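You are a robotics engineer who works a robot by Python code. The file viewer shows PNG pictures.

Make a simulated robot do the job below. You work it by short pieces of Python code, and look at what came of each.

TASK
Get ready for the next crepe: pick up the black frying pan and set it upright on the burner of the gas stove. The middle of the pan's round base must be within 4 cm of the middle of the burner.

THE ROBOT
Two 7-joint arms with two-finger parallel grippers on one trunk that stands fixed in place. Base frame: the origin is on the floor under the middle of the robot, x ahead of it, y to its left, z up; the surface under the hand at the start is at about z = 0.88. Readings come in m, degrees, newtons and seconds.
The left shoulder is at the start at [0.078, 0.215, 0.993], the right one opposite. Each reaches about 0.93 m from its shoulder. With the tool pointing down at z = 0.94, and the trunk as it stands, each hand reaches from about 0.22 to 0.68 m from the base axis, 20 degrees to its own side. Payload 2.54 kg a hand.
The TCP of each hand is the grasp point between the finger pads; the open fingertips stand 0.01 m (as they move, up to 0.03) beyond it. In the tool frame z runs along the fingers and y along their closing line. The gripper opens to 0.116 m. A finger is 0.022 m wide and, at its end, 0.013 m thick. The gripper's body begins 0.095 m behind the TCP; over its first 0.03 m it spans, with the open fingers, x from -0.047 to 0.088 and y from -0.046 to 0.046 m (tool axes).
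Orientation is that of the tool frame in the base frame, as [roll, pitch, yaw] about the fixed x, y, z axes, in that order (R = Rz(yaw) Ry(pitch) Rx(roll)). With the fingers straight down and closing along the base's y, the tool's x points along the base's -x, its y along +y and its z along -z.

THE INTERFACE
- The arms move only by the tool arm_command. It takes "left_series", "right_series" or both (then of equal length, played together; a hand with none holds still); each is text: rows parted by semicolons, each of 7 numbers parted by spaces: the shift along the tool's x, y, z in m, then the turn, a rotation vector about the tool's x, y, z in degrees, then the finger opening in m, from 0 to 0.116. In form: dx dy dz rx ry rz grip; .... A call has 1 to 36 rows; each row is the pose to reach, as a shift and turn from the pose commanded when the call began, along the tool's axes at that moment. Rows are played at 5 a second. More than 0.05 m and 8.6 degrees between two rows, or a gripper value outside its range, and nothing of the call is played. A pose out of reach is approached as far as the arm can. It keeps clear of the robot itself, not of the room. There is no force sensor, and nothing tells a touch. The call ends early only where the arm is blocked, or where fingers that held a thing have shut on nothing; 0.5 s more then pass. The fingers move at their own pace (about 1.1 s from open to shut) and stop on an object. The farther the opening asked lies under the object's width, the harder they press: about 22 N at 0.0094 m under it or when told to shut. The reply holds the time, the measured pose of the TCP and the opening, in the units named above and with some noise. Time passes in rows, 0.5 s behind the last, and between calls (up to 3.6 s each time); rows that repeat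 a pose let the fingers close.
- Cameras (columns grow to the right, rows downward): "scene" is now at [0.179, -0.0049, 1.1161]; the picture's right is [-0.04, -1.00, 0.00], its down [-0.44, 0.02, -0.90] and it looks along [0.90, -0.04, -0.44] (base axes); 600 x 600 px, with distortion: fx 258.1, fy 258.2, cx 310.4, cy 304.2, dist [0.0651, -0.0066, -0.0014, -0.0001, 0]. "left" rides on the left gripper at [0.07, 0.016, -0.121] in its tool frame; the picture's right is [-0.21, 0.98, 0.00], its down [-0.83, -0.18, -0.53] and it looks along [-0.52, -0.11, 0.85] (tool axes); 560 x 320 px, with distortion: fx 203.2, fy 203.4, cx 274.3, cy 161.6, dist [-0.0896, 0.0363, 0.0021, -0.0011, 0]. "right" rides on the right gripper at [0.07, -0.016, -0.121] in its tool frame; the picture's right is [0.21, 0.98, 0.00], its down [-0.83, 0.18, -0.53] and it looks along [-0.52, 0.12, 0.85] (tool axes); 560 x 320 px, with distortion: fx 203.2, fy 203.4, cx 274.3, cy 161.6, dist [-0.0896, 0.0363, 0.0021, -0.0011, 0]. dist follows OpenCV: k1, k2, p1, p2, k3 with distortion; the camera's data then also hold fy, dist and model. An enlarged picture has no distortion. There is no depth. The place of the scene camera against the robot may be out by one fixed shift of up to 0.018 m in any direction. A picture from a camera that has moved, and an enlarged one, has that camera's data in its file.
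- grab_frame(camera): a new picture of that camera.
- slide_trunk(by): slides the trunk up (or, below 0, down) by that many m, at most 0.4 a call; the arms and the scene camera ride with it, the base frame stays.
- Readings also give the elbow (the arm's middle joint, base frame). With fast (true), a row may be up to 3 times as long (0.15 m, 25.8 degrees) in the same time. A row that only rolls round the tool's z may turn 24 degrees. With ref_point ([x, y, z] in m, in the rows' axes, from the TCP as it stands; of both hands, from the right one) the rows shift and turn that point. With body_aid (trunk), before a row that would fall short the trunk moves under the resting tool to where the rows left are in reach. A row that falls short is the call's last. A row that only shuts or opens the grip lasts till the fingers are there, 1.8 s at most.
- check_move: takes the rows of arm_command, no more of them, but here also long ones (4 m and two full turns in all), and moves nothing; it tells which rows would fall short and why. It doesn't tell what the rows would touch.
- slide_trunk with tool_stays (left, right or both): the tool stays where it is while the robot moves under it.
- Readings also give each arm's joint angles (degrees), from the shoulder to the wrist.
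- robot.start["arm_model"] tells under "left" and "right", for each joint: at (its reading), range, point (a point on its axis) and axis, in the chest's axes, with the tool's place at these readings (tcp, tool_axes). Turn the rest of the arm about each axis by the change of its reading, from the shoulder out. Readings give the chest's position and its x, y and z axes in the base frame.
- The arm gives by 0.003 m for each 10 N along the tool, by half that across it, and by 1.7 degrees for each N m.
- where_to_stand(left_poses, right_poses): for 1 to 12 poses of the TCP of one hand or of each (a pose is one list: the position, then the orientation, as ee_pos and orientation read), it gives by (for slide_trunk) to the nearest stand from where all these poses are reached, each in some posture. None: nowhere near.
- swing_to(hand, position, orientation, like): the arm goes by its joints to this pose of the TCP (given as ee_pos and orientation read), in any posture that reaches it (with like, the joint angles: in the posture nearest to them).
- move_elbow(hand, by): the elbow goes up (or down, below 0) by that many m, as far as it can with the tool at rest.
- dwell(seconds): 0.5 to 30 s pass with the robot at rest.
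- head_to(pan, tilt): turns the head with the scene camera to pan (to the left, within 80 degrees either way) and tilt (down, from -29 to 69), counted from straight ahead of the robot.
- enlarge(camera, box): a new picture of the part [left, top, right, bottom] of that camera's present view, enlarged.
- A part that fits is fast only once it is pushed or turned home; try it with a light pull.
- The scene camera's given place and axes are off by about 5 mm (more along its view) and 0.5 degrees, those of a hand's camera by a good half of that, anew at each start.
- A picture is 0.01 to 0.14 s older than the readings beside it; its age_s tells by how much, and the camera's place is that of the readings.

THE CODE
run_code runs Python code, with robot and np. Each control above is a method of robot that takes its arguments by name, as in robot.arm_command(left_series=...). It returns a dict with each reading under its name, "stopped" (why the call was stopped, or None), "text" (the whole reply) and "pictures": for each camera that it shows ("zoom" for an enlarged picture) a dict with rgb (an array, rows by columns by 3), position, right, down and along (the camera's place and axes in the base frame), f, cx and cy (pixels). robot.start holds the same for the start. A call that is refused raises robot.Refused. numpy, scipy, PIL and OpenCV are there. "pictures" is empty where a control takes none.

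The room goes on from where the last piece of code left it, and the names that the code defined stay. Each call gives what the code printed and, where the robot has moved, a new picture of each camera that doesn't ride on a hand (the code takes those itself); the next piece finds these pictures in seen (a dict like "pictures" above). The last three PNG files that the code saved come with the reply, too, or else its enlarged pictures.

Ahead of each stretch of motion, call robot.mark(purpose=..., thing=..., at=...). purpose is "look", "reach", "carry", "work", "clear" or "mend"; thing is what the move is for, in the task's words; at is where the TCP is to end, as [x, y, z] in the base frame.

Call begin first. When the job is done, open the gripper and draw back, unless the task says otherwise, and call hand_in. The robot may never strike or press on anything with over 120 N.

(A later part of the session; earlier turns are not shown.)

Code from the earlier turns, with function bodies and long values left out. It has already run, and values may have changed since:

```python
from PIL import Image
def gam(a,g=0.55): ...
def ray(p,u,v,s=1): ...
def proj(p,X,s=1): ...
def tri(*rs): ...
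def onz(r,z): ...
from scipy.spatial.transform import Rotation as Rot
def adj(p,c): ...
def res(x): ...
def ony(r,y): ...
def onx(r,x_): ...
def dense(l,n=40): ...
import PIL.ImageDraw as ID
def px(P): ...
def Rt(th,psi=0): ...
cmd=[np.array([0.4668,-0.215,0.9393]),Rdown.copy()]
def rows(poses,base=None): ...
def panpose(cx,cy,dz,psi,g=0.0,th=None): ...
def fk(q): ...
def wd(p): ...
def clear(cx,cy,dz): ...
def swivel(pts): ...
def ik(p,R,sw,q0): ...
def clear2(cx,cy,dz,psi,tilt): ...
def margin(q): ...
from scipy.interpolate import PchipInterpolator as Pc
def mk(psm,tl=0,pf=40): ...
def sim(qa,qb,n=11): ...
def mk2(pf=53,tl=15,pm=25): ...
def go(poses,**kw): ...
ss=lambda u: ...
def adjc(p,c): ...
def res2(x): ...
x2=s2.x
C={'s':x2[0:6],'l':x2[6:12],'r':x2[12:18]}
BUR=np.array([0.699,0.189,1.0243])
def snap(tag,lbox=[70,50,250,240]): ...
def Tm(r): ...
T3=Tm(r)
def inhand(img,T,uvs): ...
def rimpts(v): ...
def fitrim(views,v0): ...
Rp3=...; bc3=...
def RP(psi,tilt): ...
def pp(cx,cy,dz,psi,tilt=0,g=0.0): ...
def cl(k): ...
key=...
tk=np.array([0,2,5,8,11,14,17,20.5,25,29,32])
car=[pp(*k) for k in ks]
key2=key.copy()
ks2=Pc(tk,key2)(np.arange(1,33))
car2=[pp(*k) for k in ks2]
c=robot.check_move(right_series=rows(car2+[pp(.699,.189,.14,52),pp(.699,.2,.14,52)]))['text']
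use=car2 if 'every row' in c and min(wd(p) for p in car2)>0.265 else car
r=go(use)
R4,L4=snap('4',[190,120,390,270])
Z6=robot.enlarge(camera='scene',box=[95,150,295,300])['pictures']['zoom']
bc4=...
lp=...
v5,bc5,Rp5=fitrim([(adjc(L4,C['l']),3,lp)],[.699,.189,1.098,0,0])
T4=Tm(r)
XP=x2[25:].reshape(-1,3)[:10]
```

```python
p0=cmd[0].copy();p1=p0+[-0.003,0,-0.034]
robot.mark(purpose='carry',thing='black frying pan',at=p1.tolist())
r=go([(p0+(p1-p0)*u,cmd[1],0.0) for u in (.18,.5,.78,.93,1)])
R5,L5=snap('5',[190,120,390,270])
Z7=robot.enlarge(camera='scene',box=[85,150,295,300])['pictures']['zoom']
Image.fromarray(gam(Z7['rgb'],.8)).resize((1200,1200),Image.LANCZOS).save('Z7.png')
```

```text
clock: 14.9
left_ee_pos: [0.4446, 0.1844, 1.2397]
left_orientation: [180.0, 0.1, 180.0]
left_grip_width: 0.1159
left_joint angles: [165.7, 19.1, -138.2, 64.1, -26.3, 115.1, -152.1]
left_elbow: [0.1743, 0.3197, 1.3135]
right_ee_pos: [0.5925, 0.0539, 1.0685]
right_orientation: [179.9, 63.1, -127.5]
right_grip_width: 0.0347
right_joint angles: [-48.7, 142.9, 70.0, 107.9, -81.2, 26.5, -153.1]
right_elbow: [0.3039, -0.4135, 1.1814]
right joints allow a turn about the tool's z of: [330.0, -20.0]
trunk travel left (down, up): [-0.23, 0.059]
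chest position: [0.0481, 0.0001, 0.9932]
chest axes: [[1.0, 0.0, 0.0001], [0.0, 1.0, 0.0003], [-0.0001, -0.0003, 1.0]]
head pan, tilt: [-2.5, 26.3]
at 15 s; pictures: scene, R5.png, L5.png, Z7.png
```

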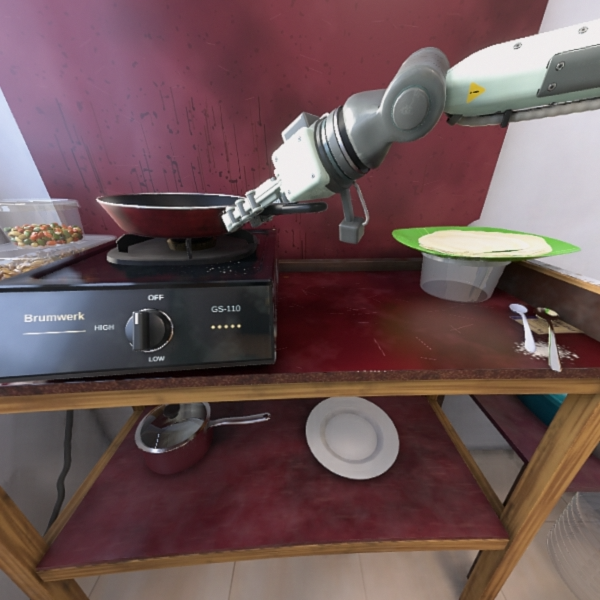

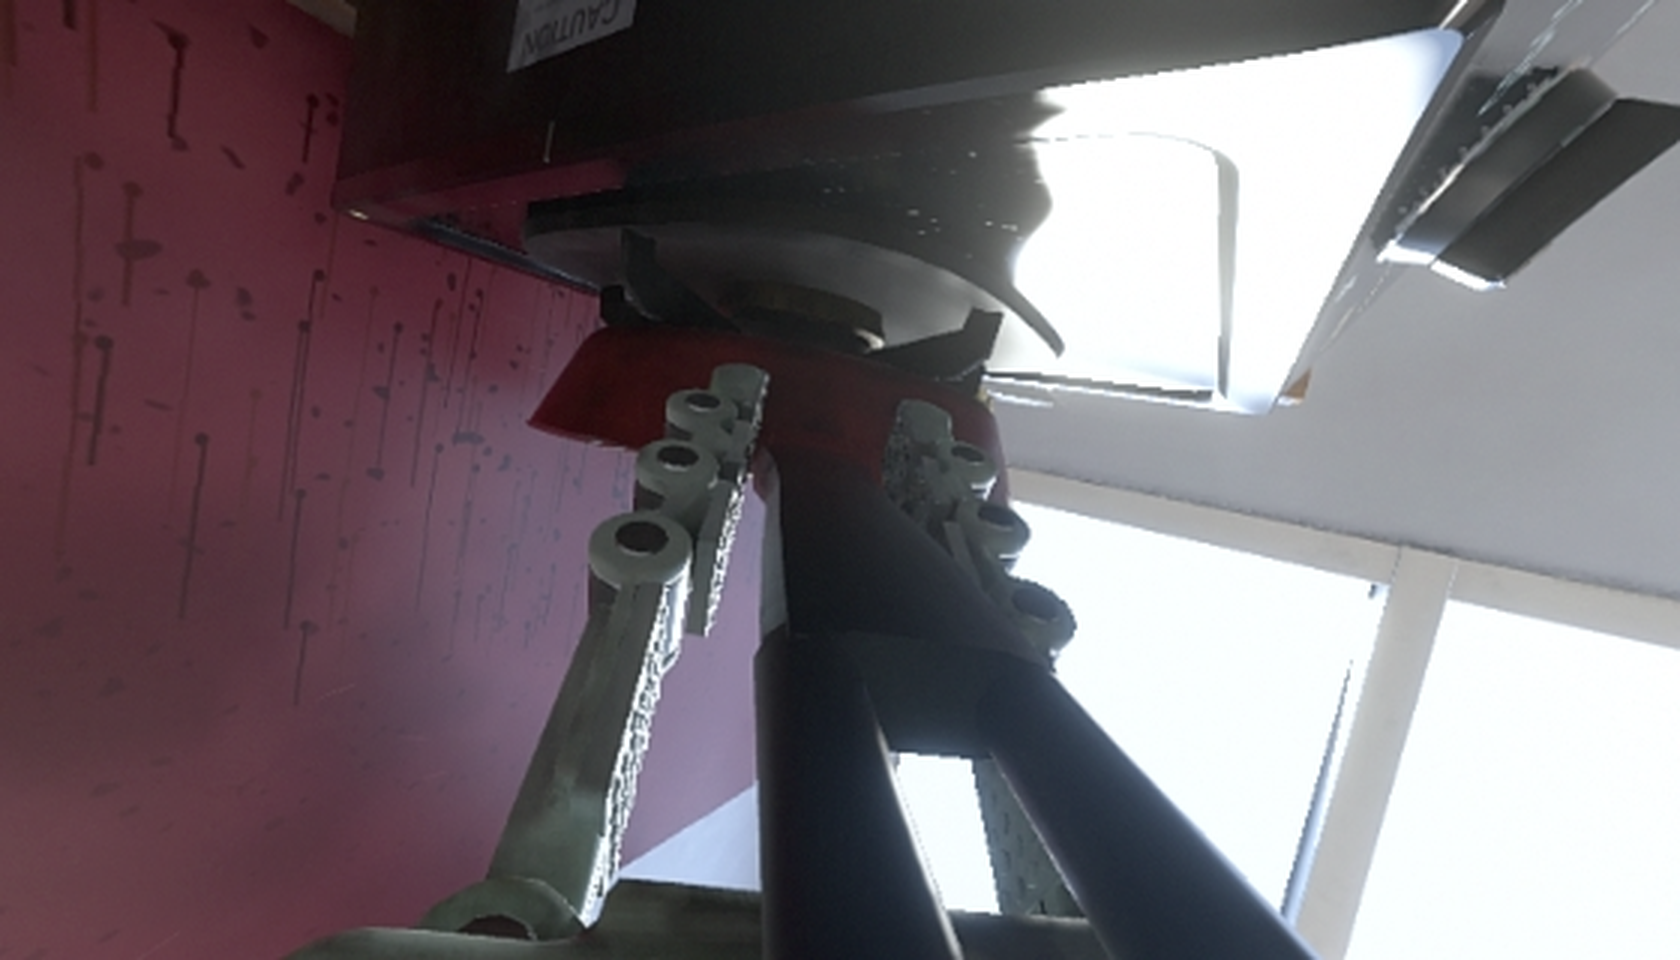

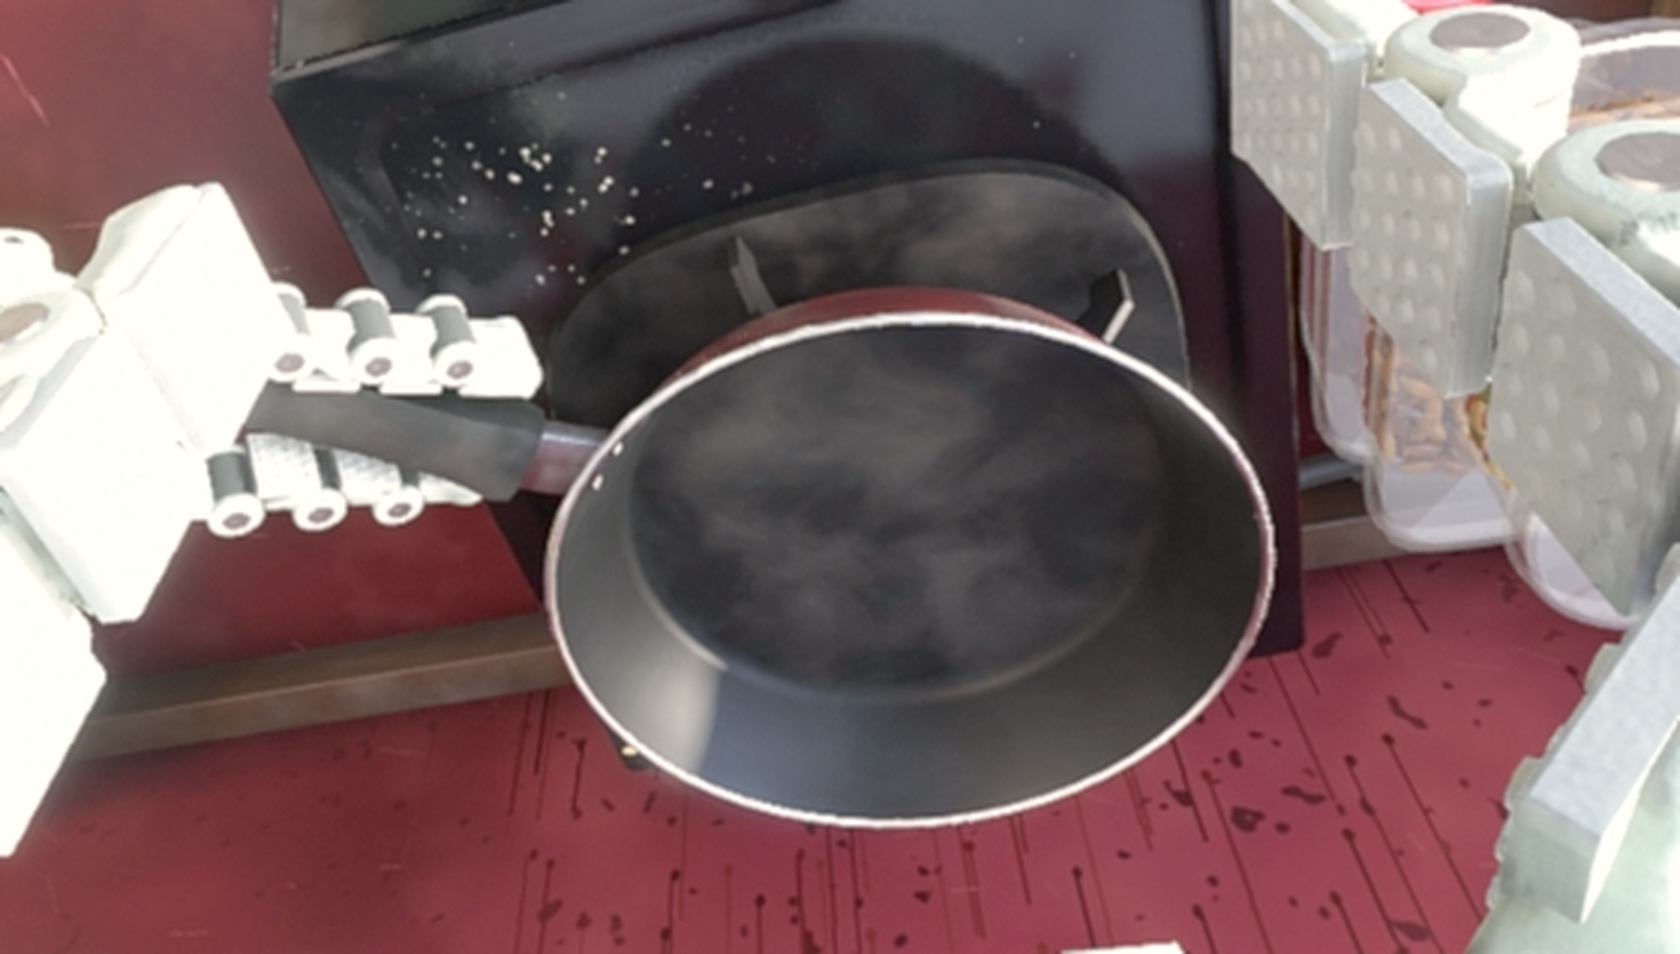

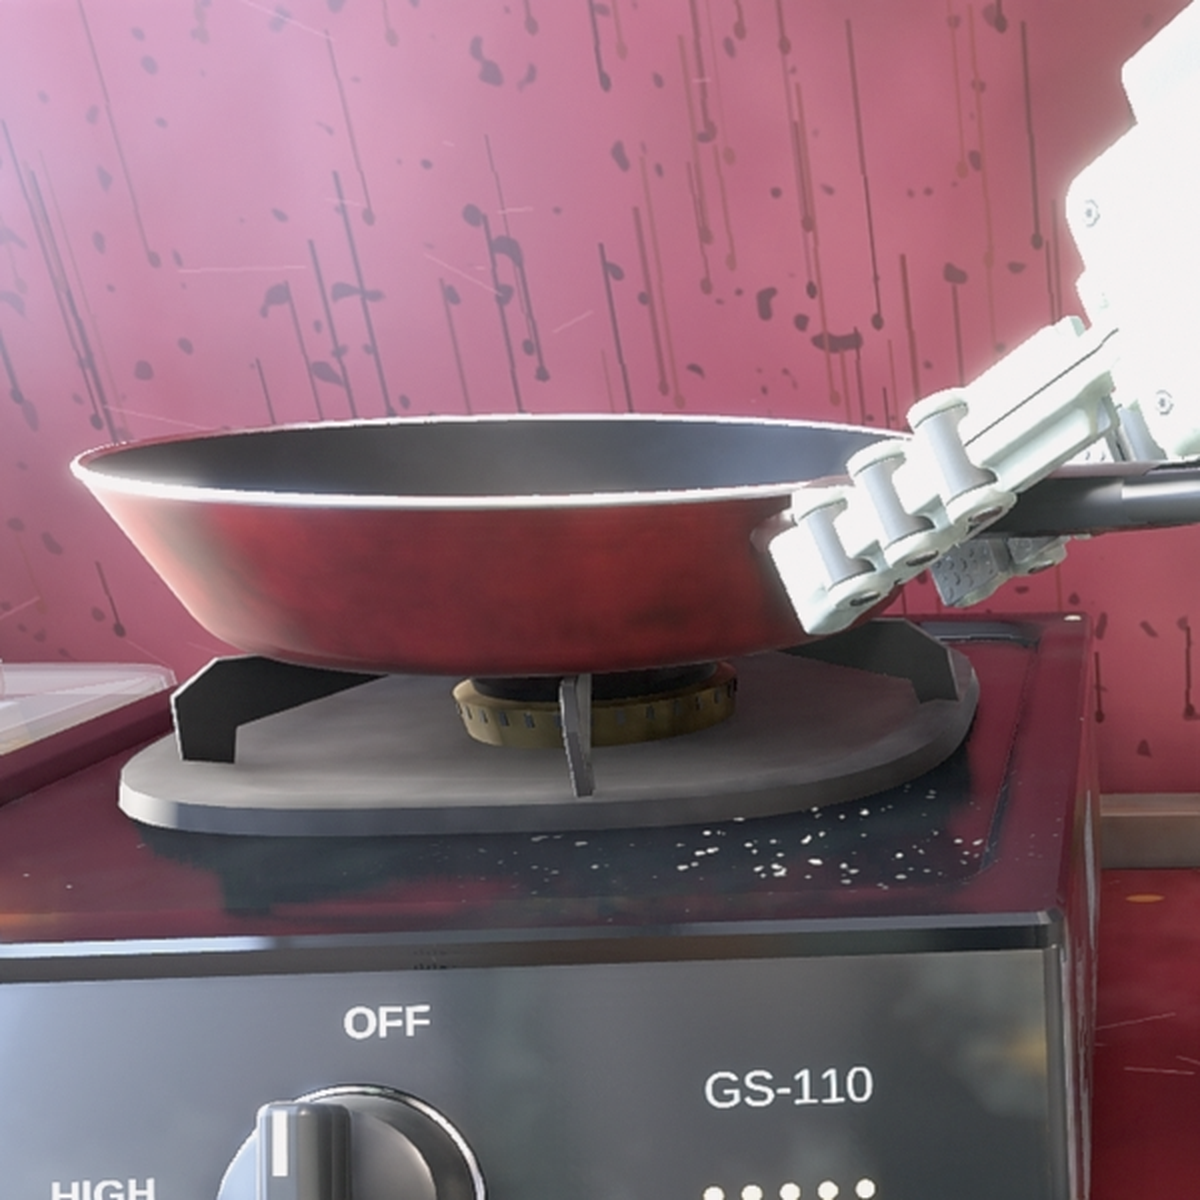

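```python
p0=cmd[0]+[0,0,0.003];Rr=cmd[1].copy()
p1=p0-0.14*Rr[:,2]+[0,0,0.03]
robot.mark(purpose='clear',thing='black frying pan',at=p1.tolist())
r=go([(p0,Rr,0.0),(p0,Rr,0.075)]+[(p0+(p1-p0)*ss(u),Rr,0.075+0.041*u) for u in np.arange(1,8)/7])
R6,L6=snap('6',[190,120,390,270])
Z8=robot.enlarge(camera='scene',box=[70,130,350,380])['pictures']['zoom']
Image.fromarray(gam(Z8['rgb'],.8)).resize((1200,1200),Image.LANCZOS).save('Z8.png')
```

```text
clock: 18.5
left_ee_pos: [0.4446, 0.1848, 1.2398]
left_orientation: [180.0, 0.1, 180.0]
left_grip_width: 0.1159
left_joint angles: [165.7, 19.1, -138.2, 64.1, -26.3, 115.1, -152.1]
left_elbow: [0.1739, 0.3163, 1.3145]
right_ee_pos: [0.5151, -0.0424, 1.162]
right_orientation: [-179.1, 62.3, -126.7]
right_grip_width: 0.1162
right_joint angles: [-39.7, 126.2, 79.8, 112.7, -62.7, 45.2, -167.0]
right_elbow: [0.2231, -0.4867, 1.1621]
right joints allow a turn about the tool's z of: [360.0, -10.0]
trunk travel left (down, up): [-0.23, 0.059]
chest position: [0.0482, 0.0003, 0.9934]
chest axes: [[1.0, 0.0, 0.0], [0.0, 1.0, 0.0], [0.0, 0.0, 1.0]]
head pan, tilt: [-2.5, 26.3]
at 19 s; pictures: scene, R6.png, L6.png, Z8.png
```

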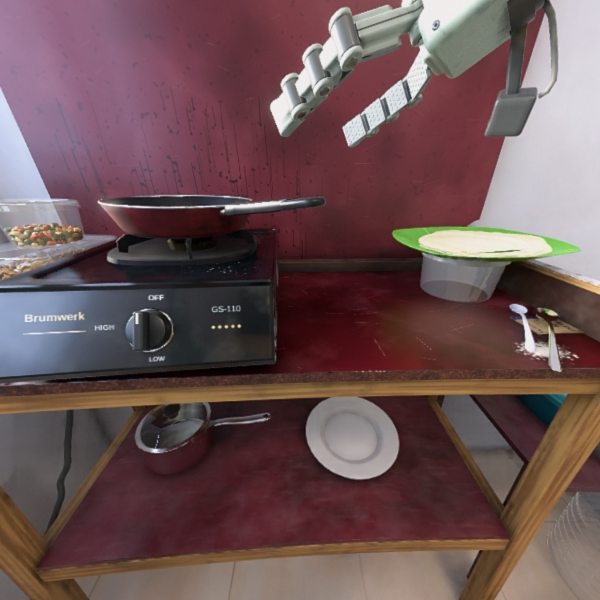

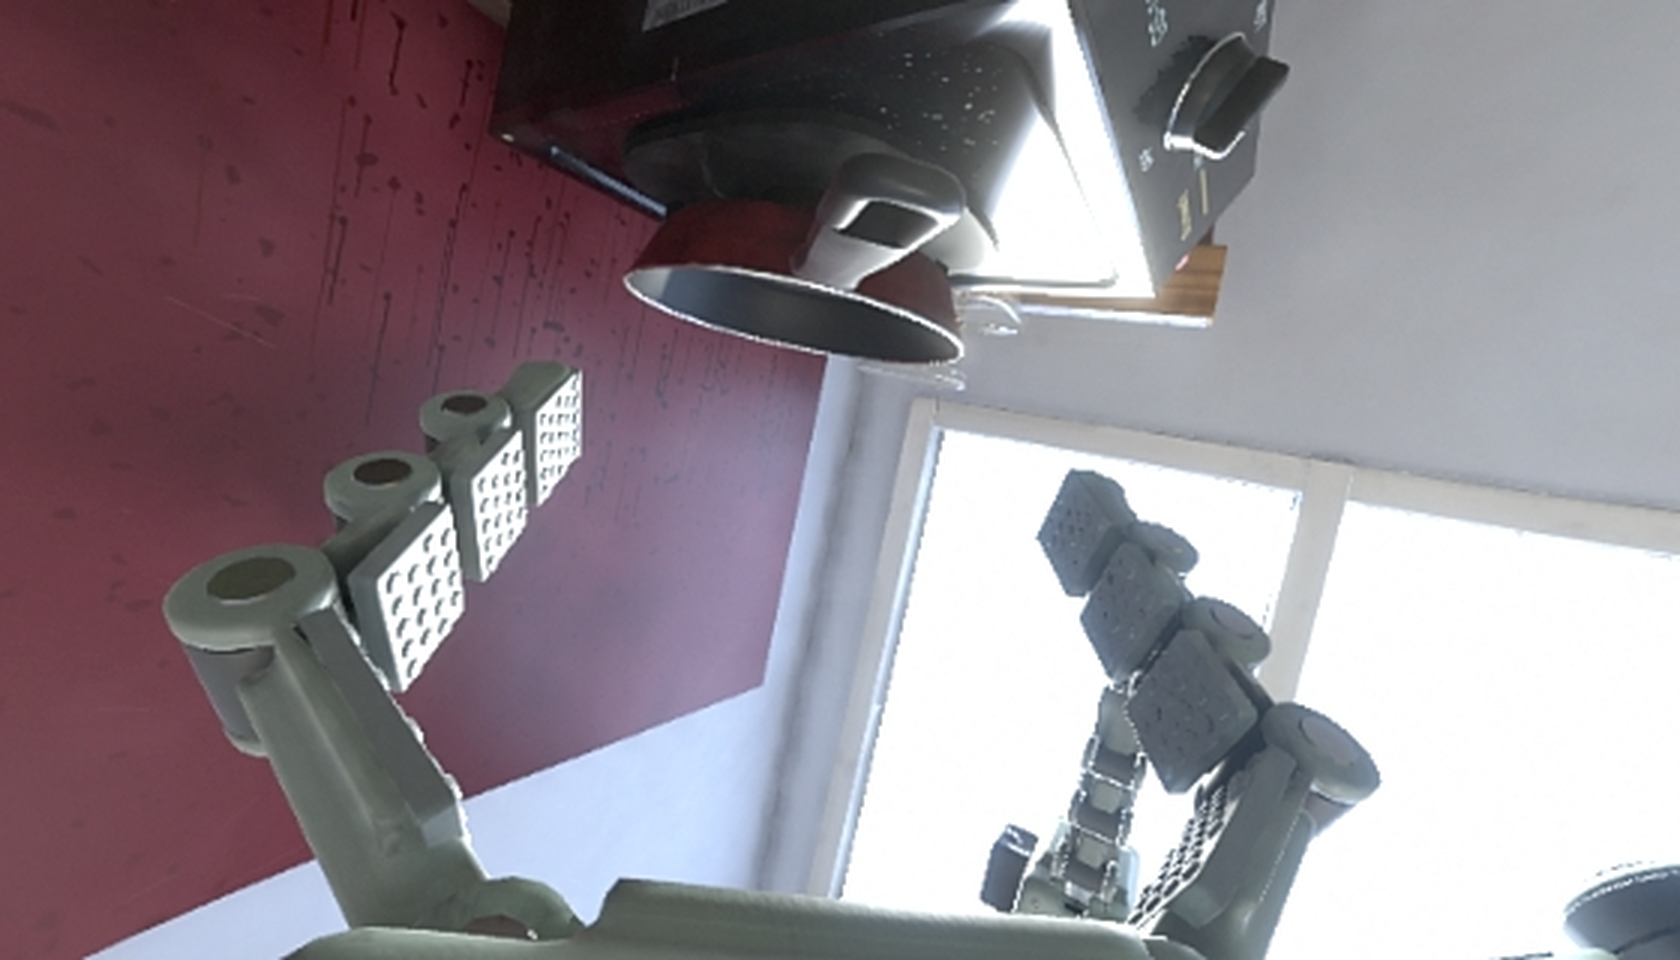

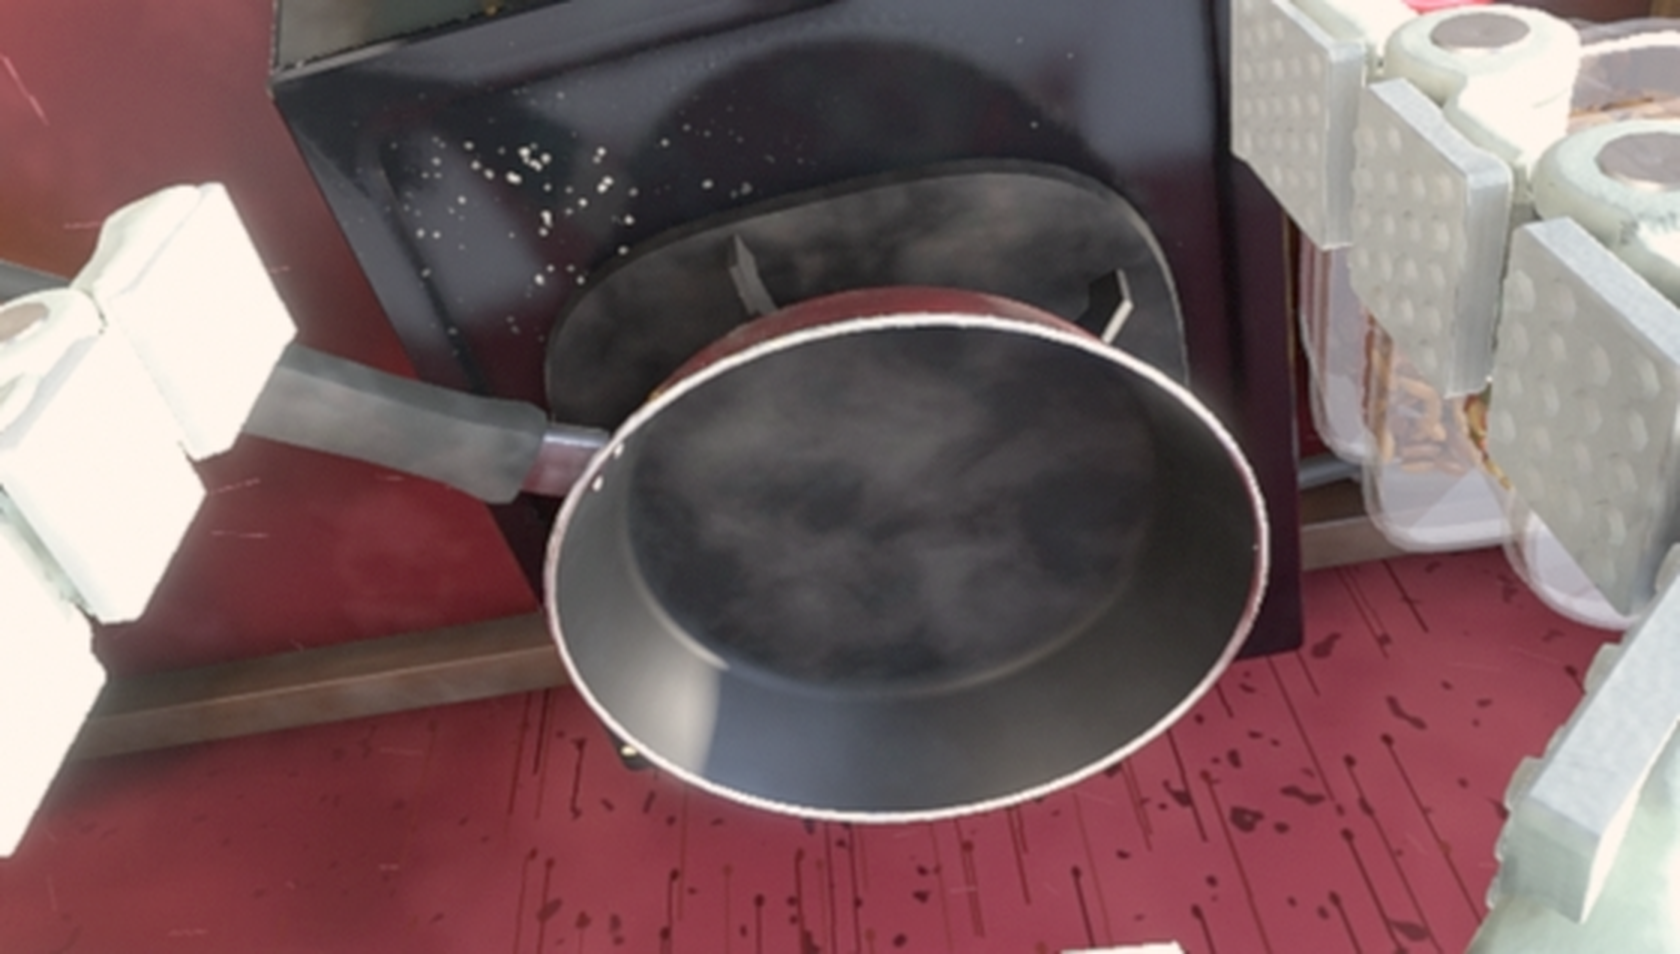

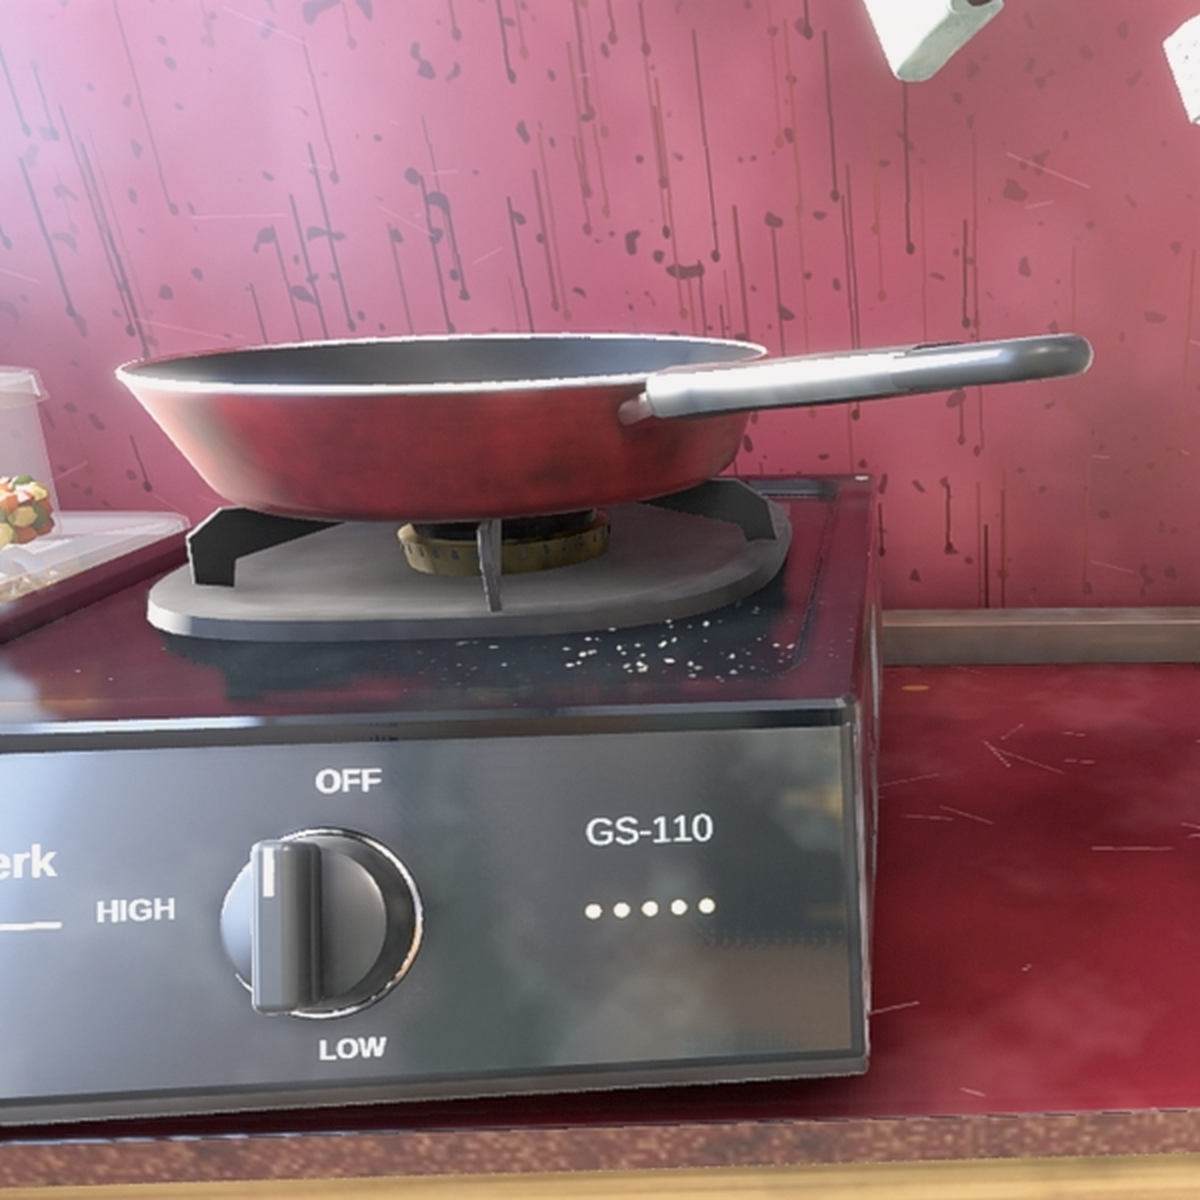

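```python
v6,bc6,_=fitrim([(adjc(L6,C['l']),3,[(551,580),(580,485),(660,402),(790,340),(930,319),(1080,343),(1200,408),(1263,530),(1235,650),(1130,752),(1000,806),(880,818),(740,797),(620,732)]),
 (adjc(Z8,C['s']),2,[(121,373),(350,388),(550,382),(450,339),(650,337)])],[.699,.189,1.072,0,0])
print('offset from burner',bc6-BUR)
```

```text
rim [0.6989 0.1893 1.0742 0.3968 0.0217] rms 1.51 base centre [0.6989 0.1896 1.0269] lowest 1.0263
offset from burner [-0.0001  0.0006  0.0026]
at 19 s; pictures: none, as the robot has not moved
```

Request:
hand_in()

```text
Handed in.
```

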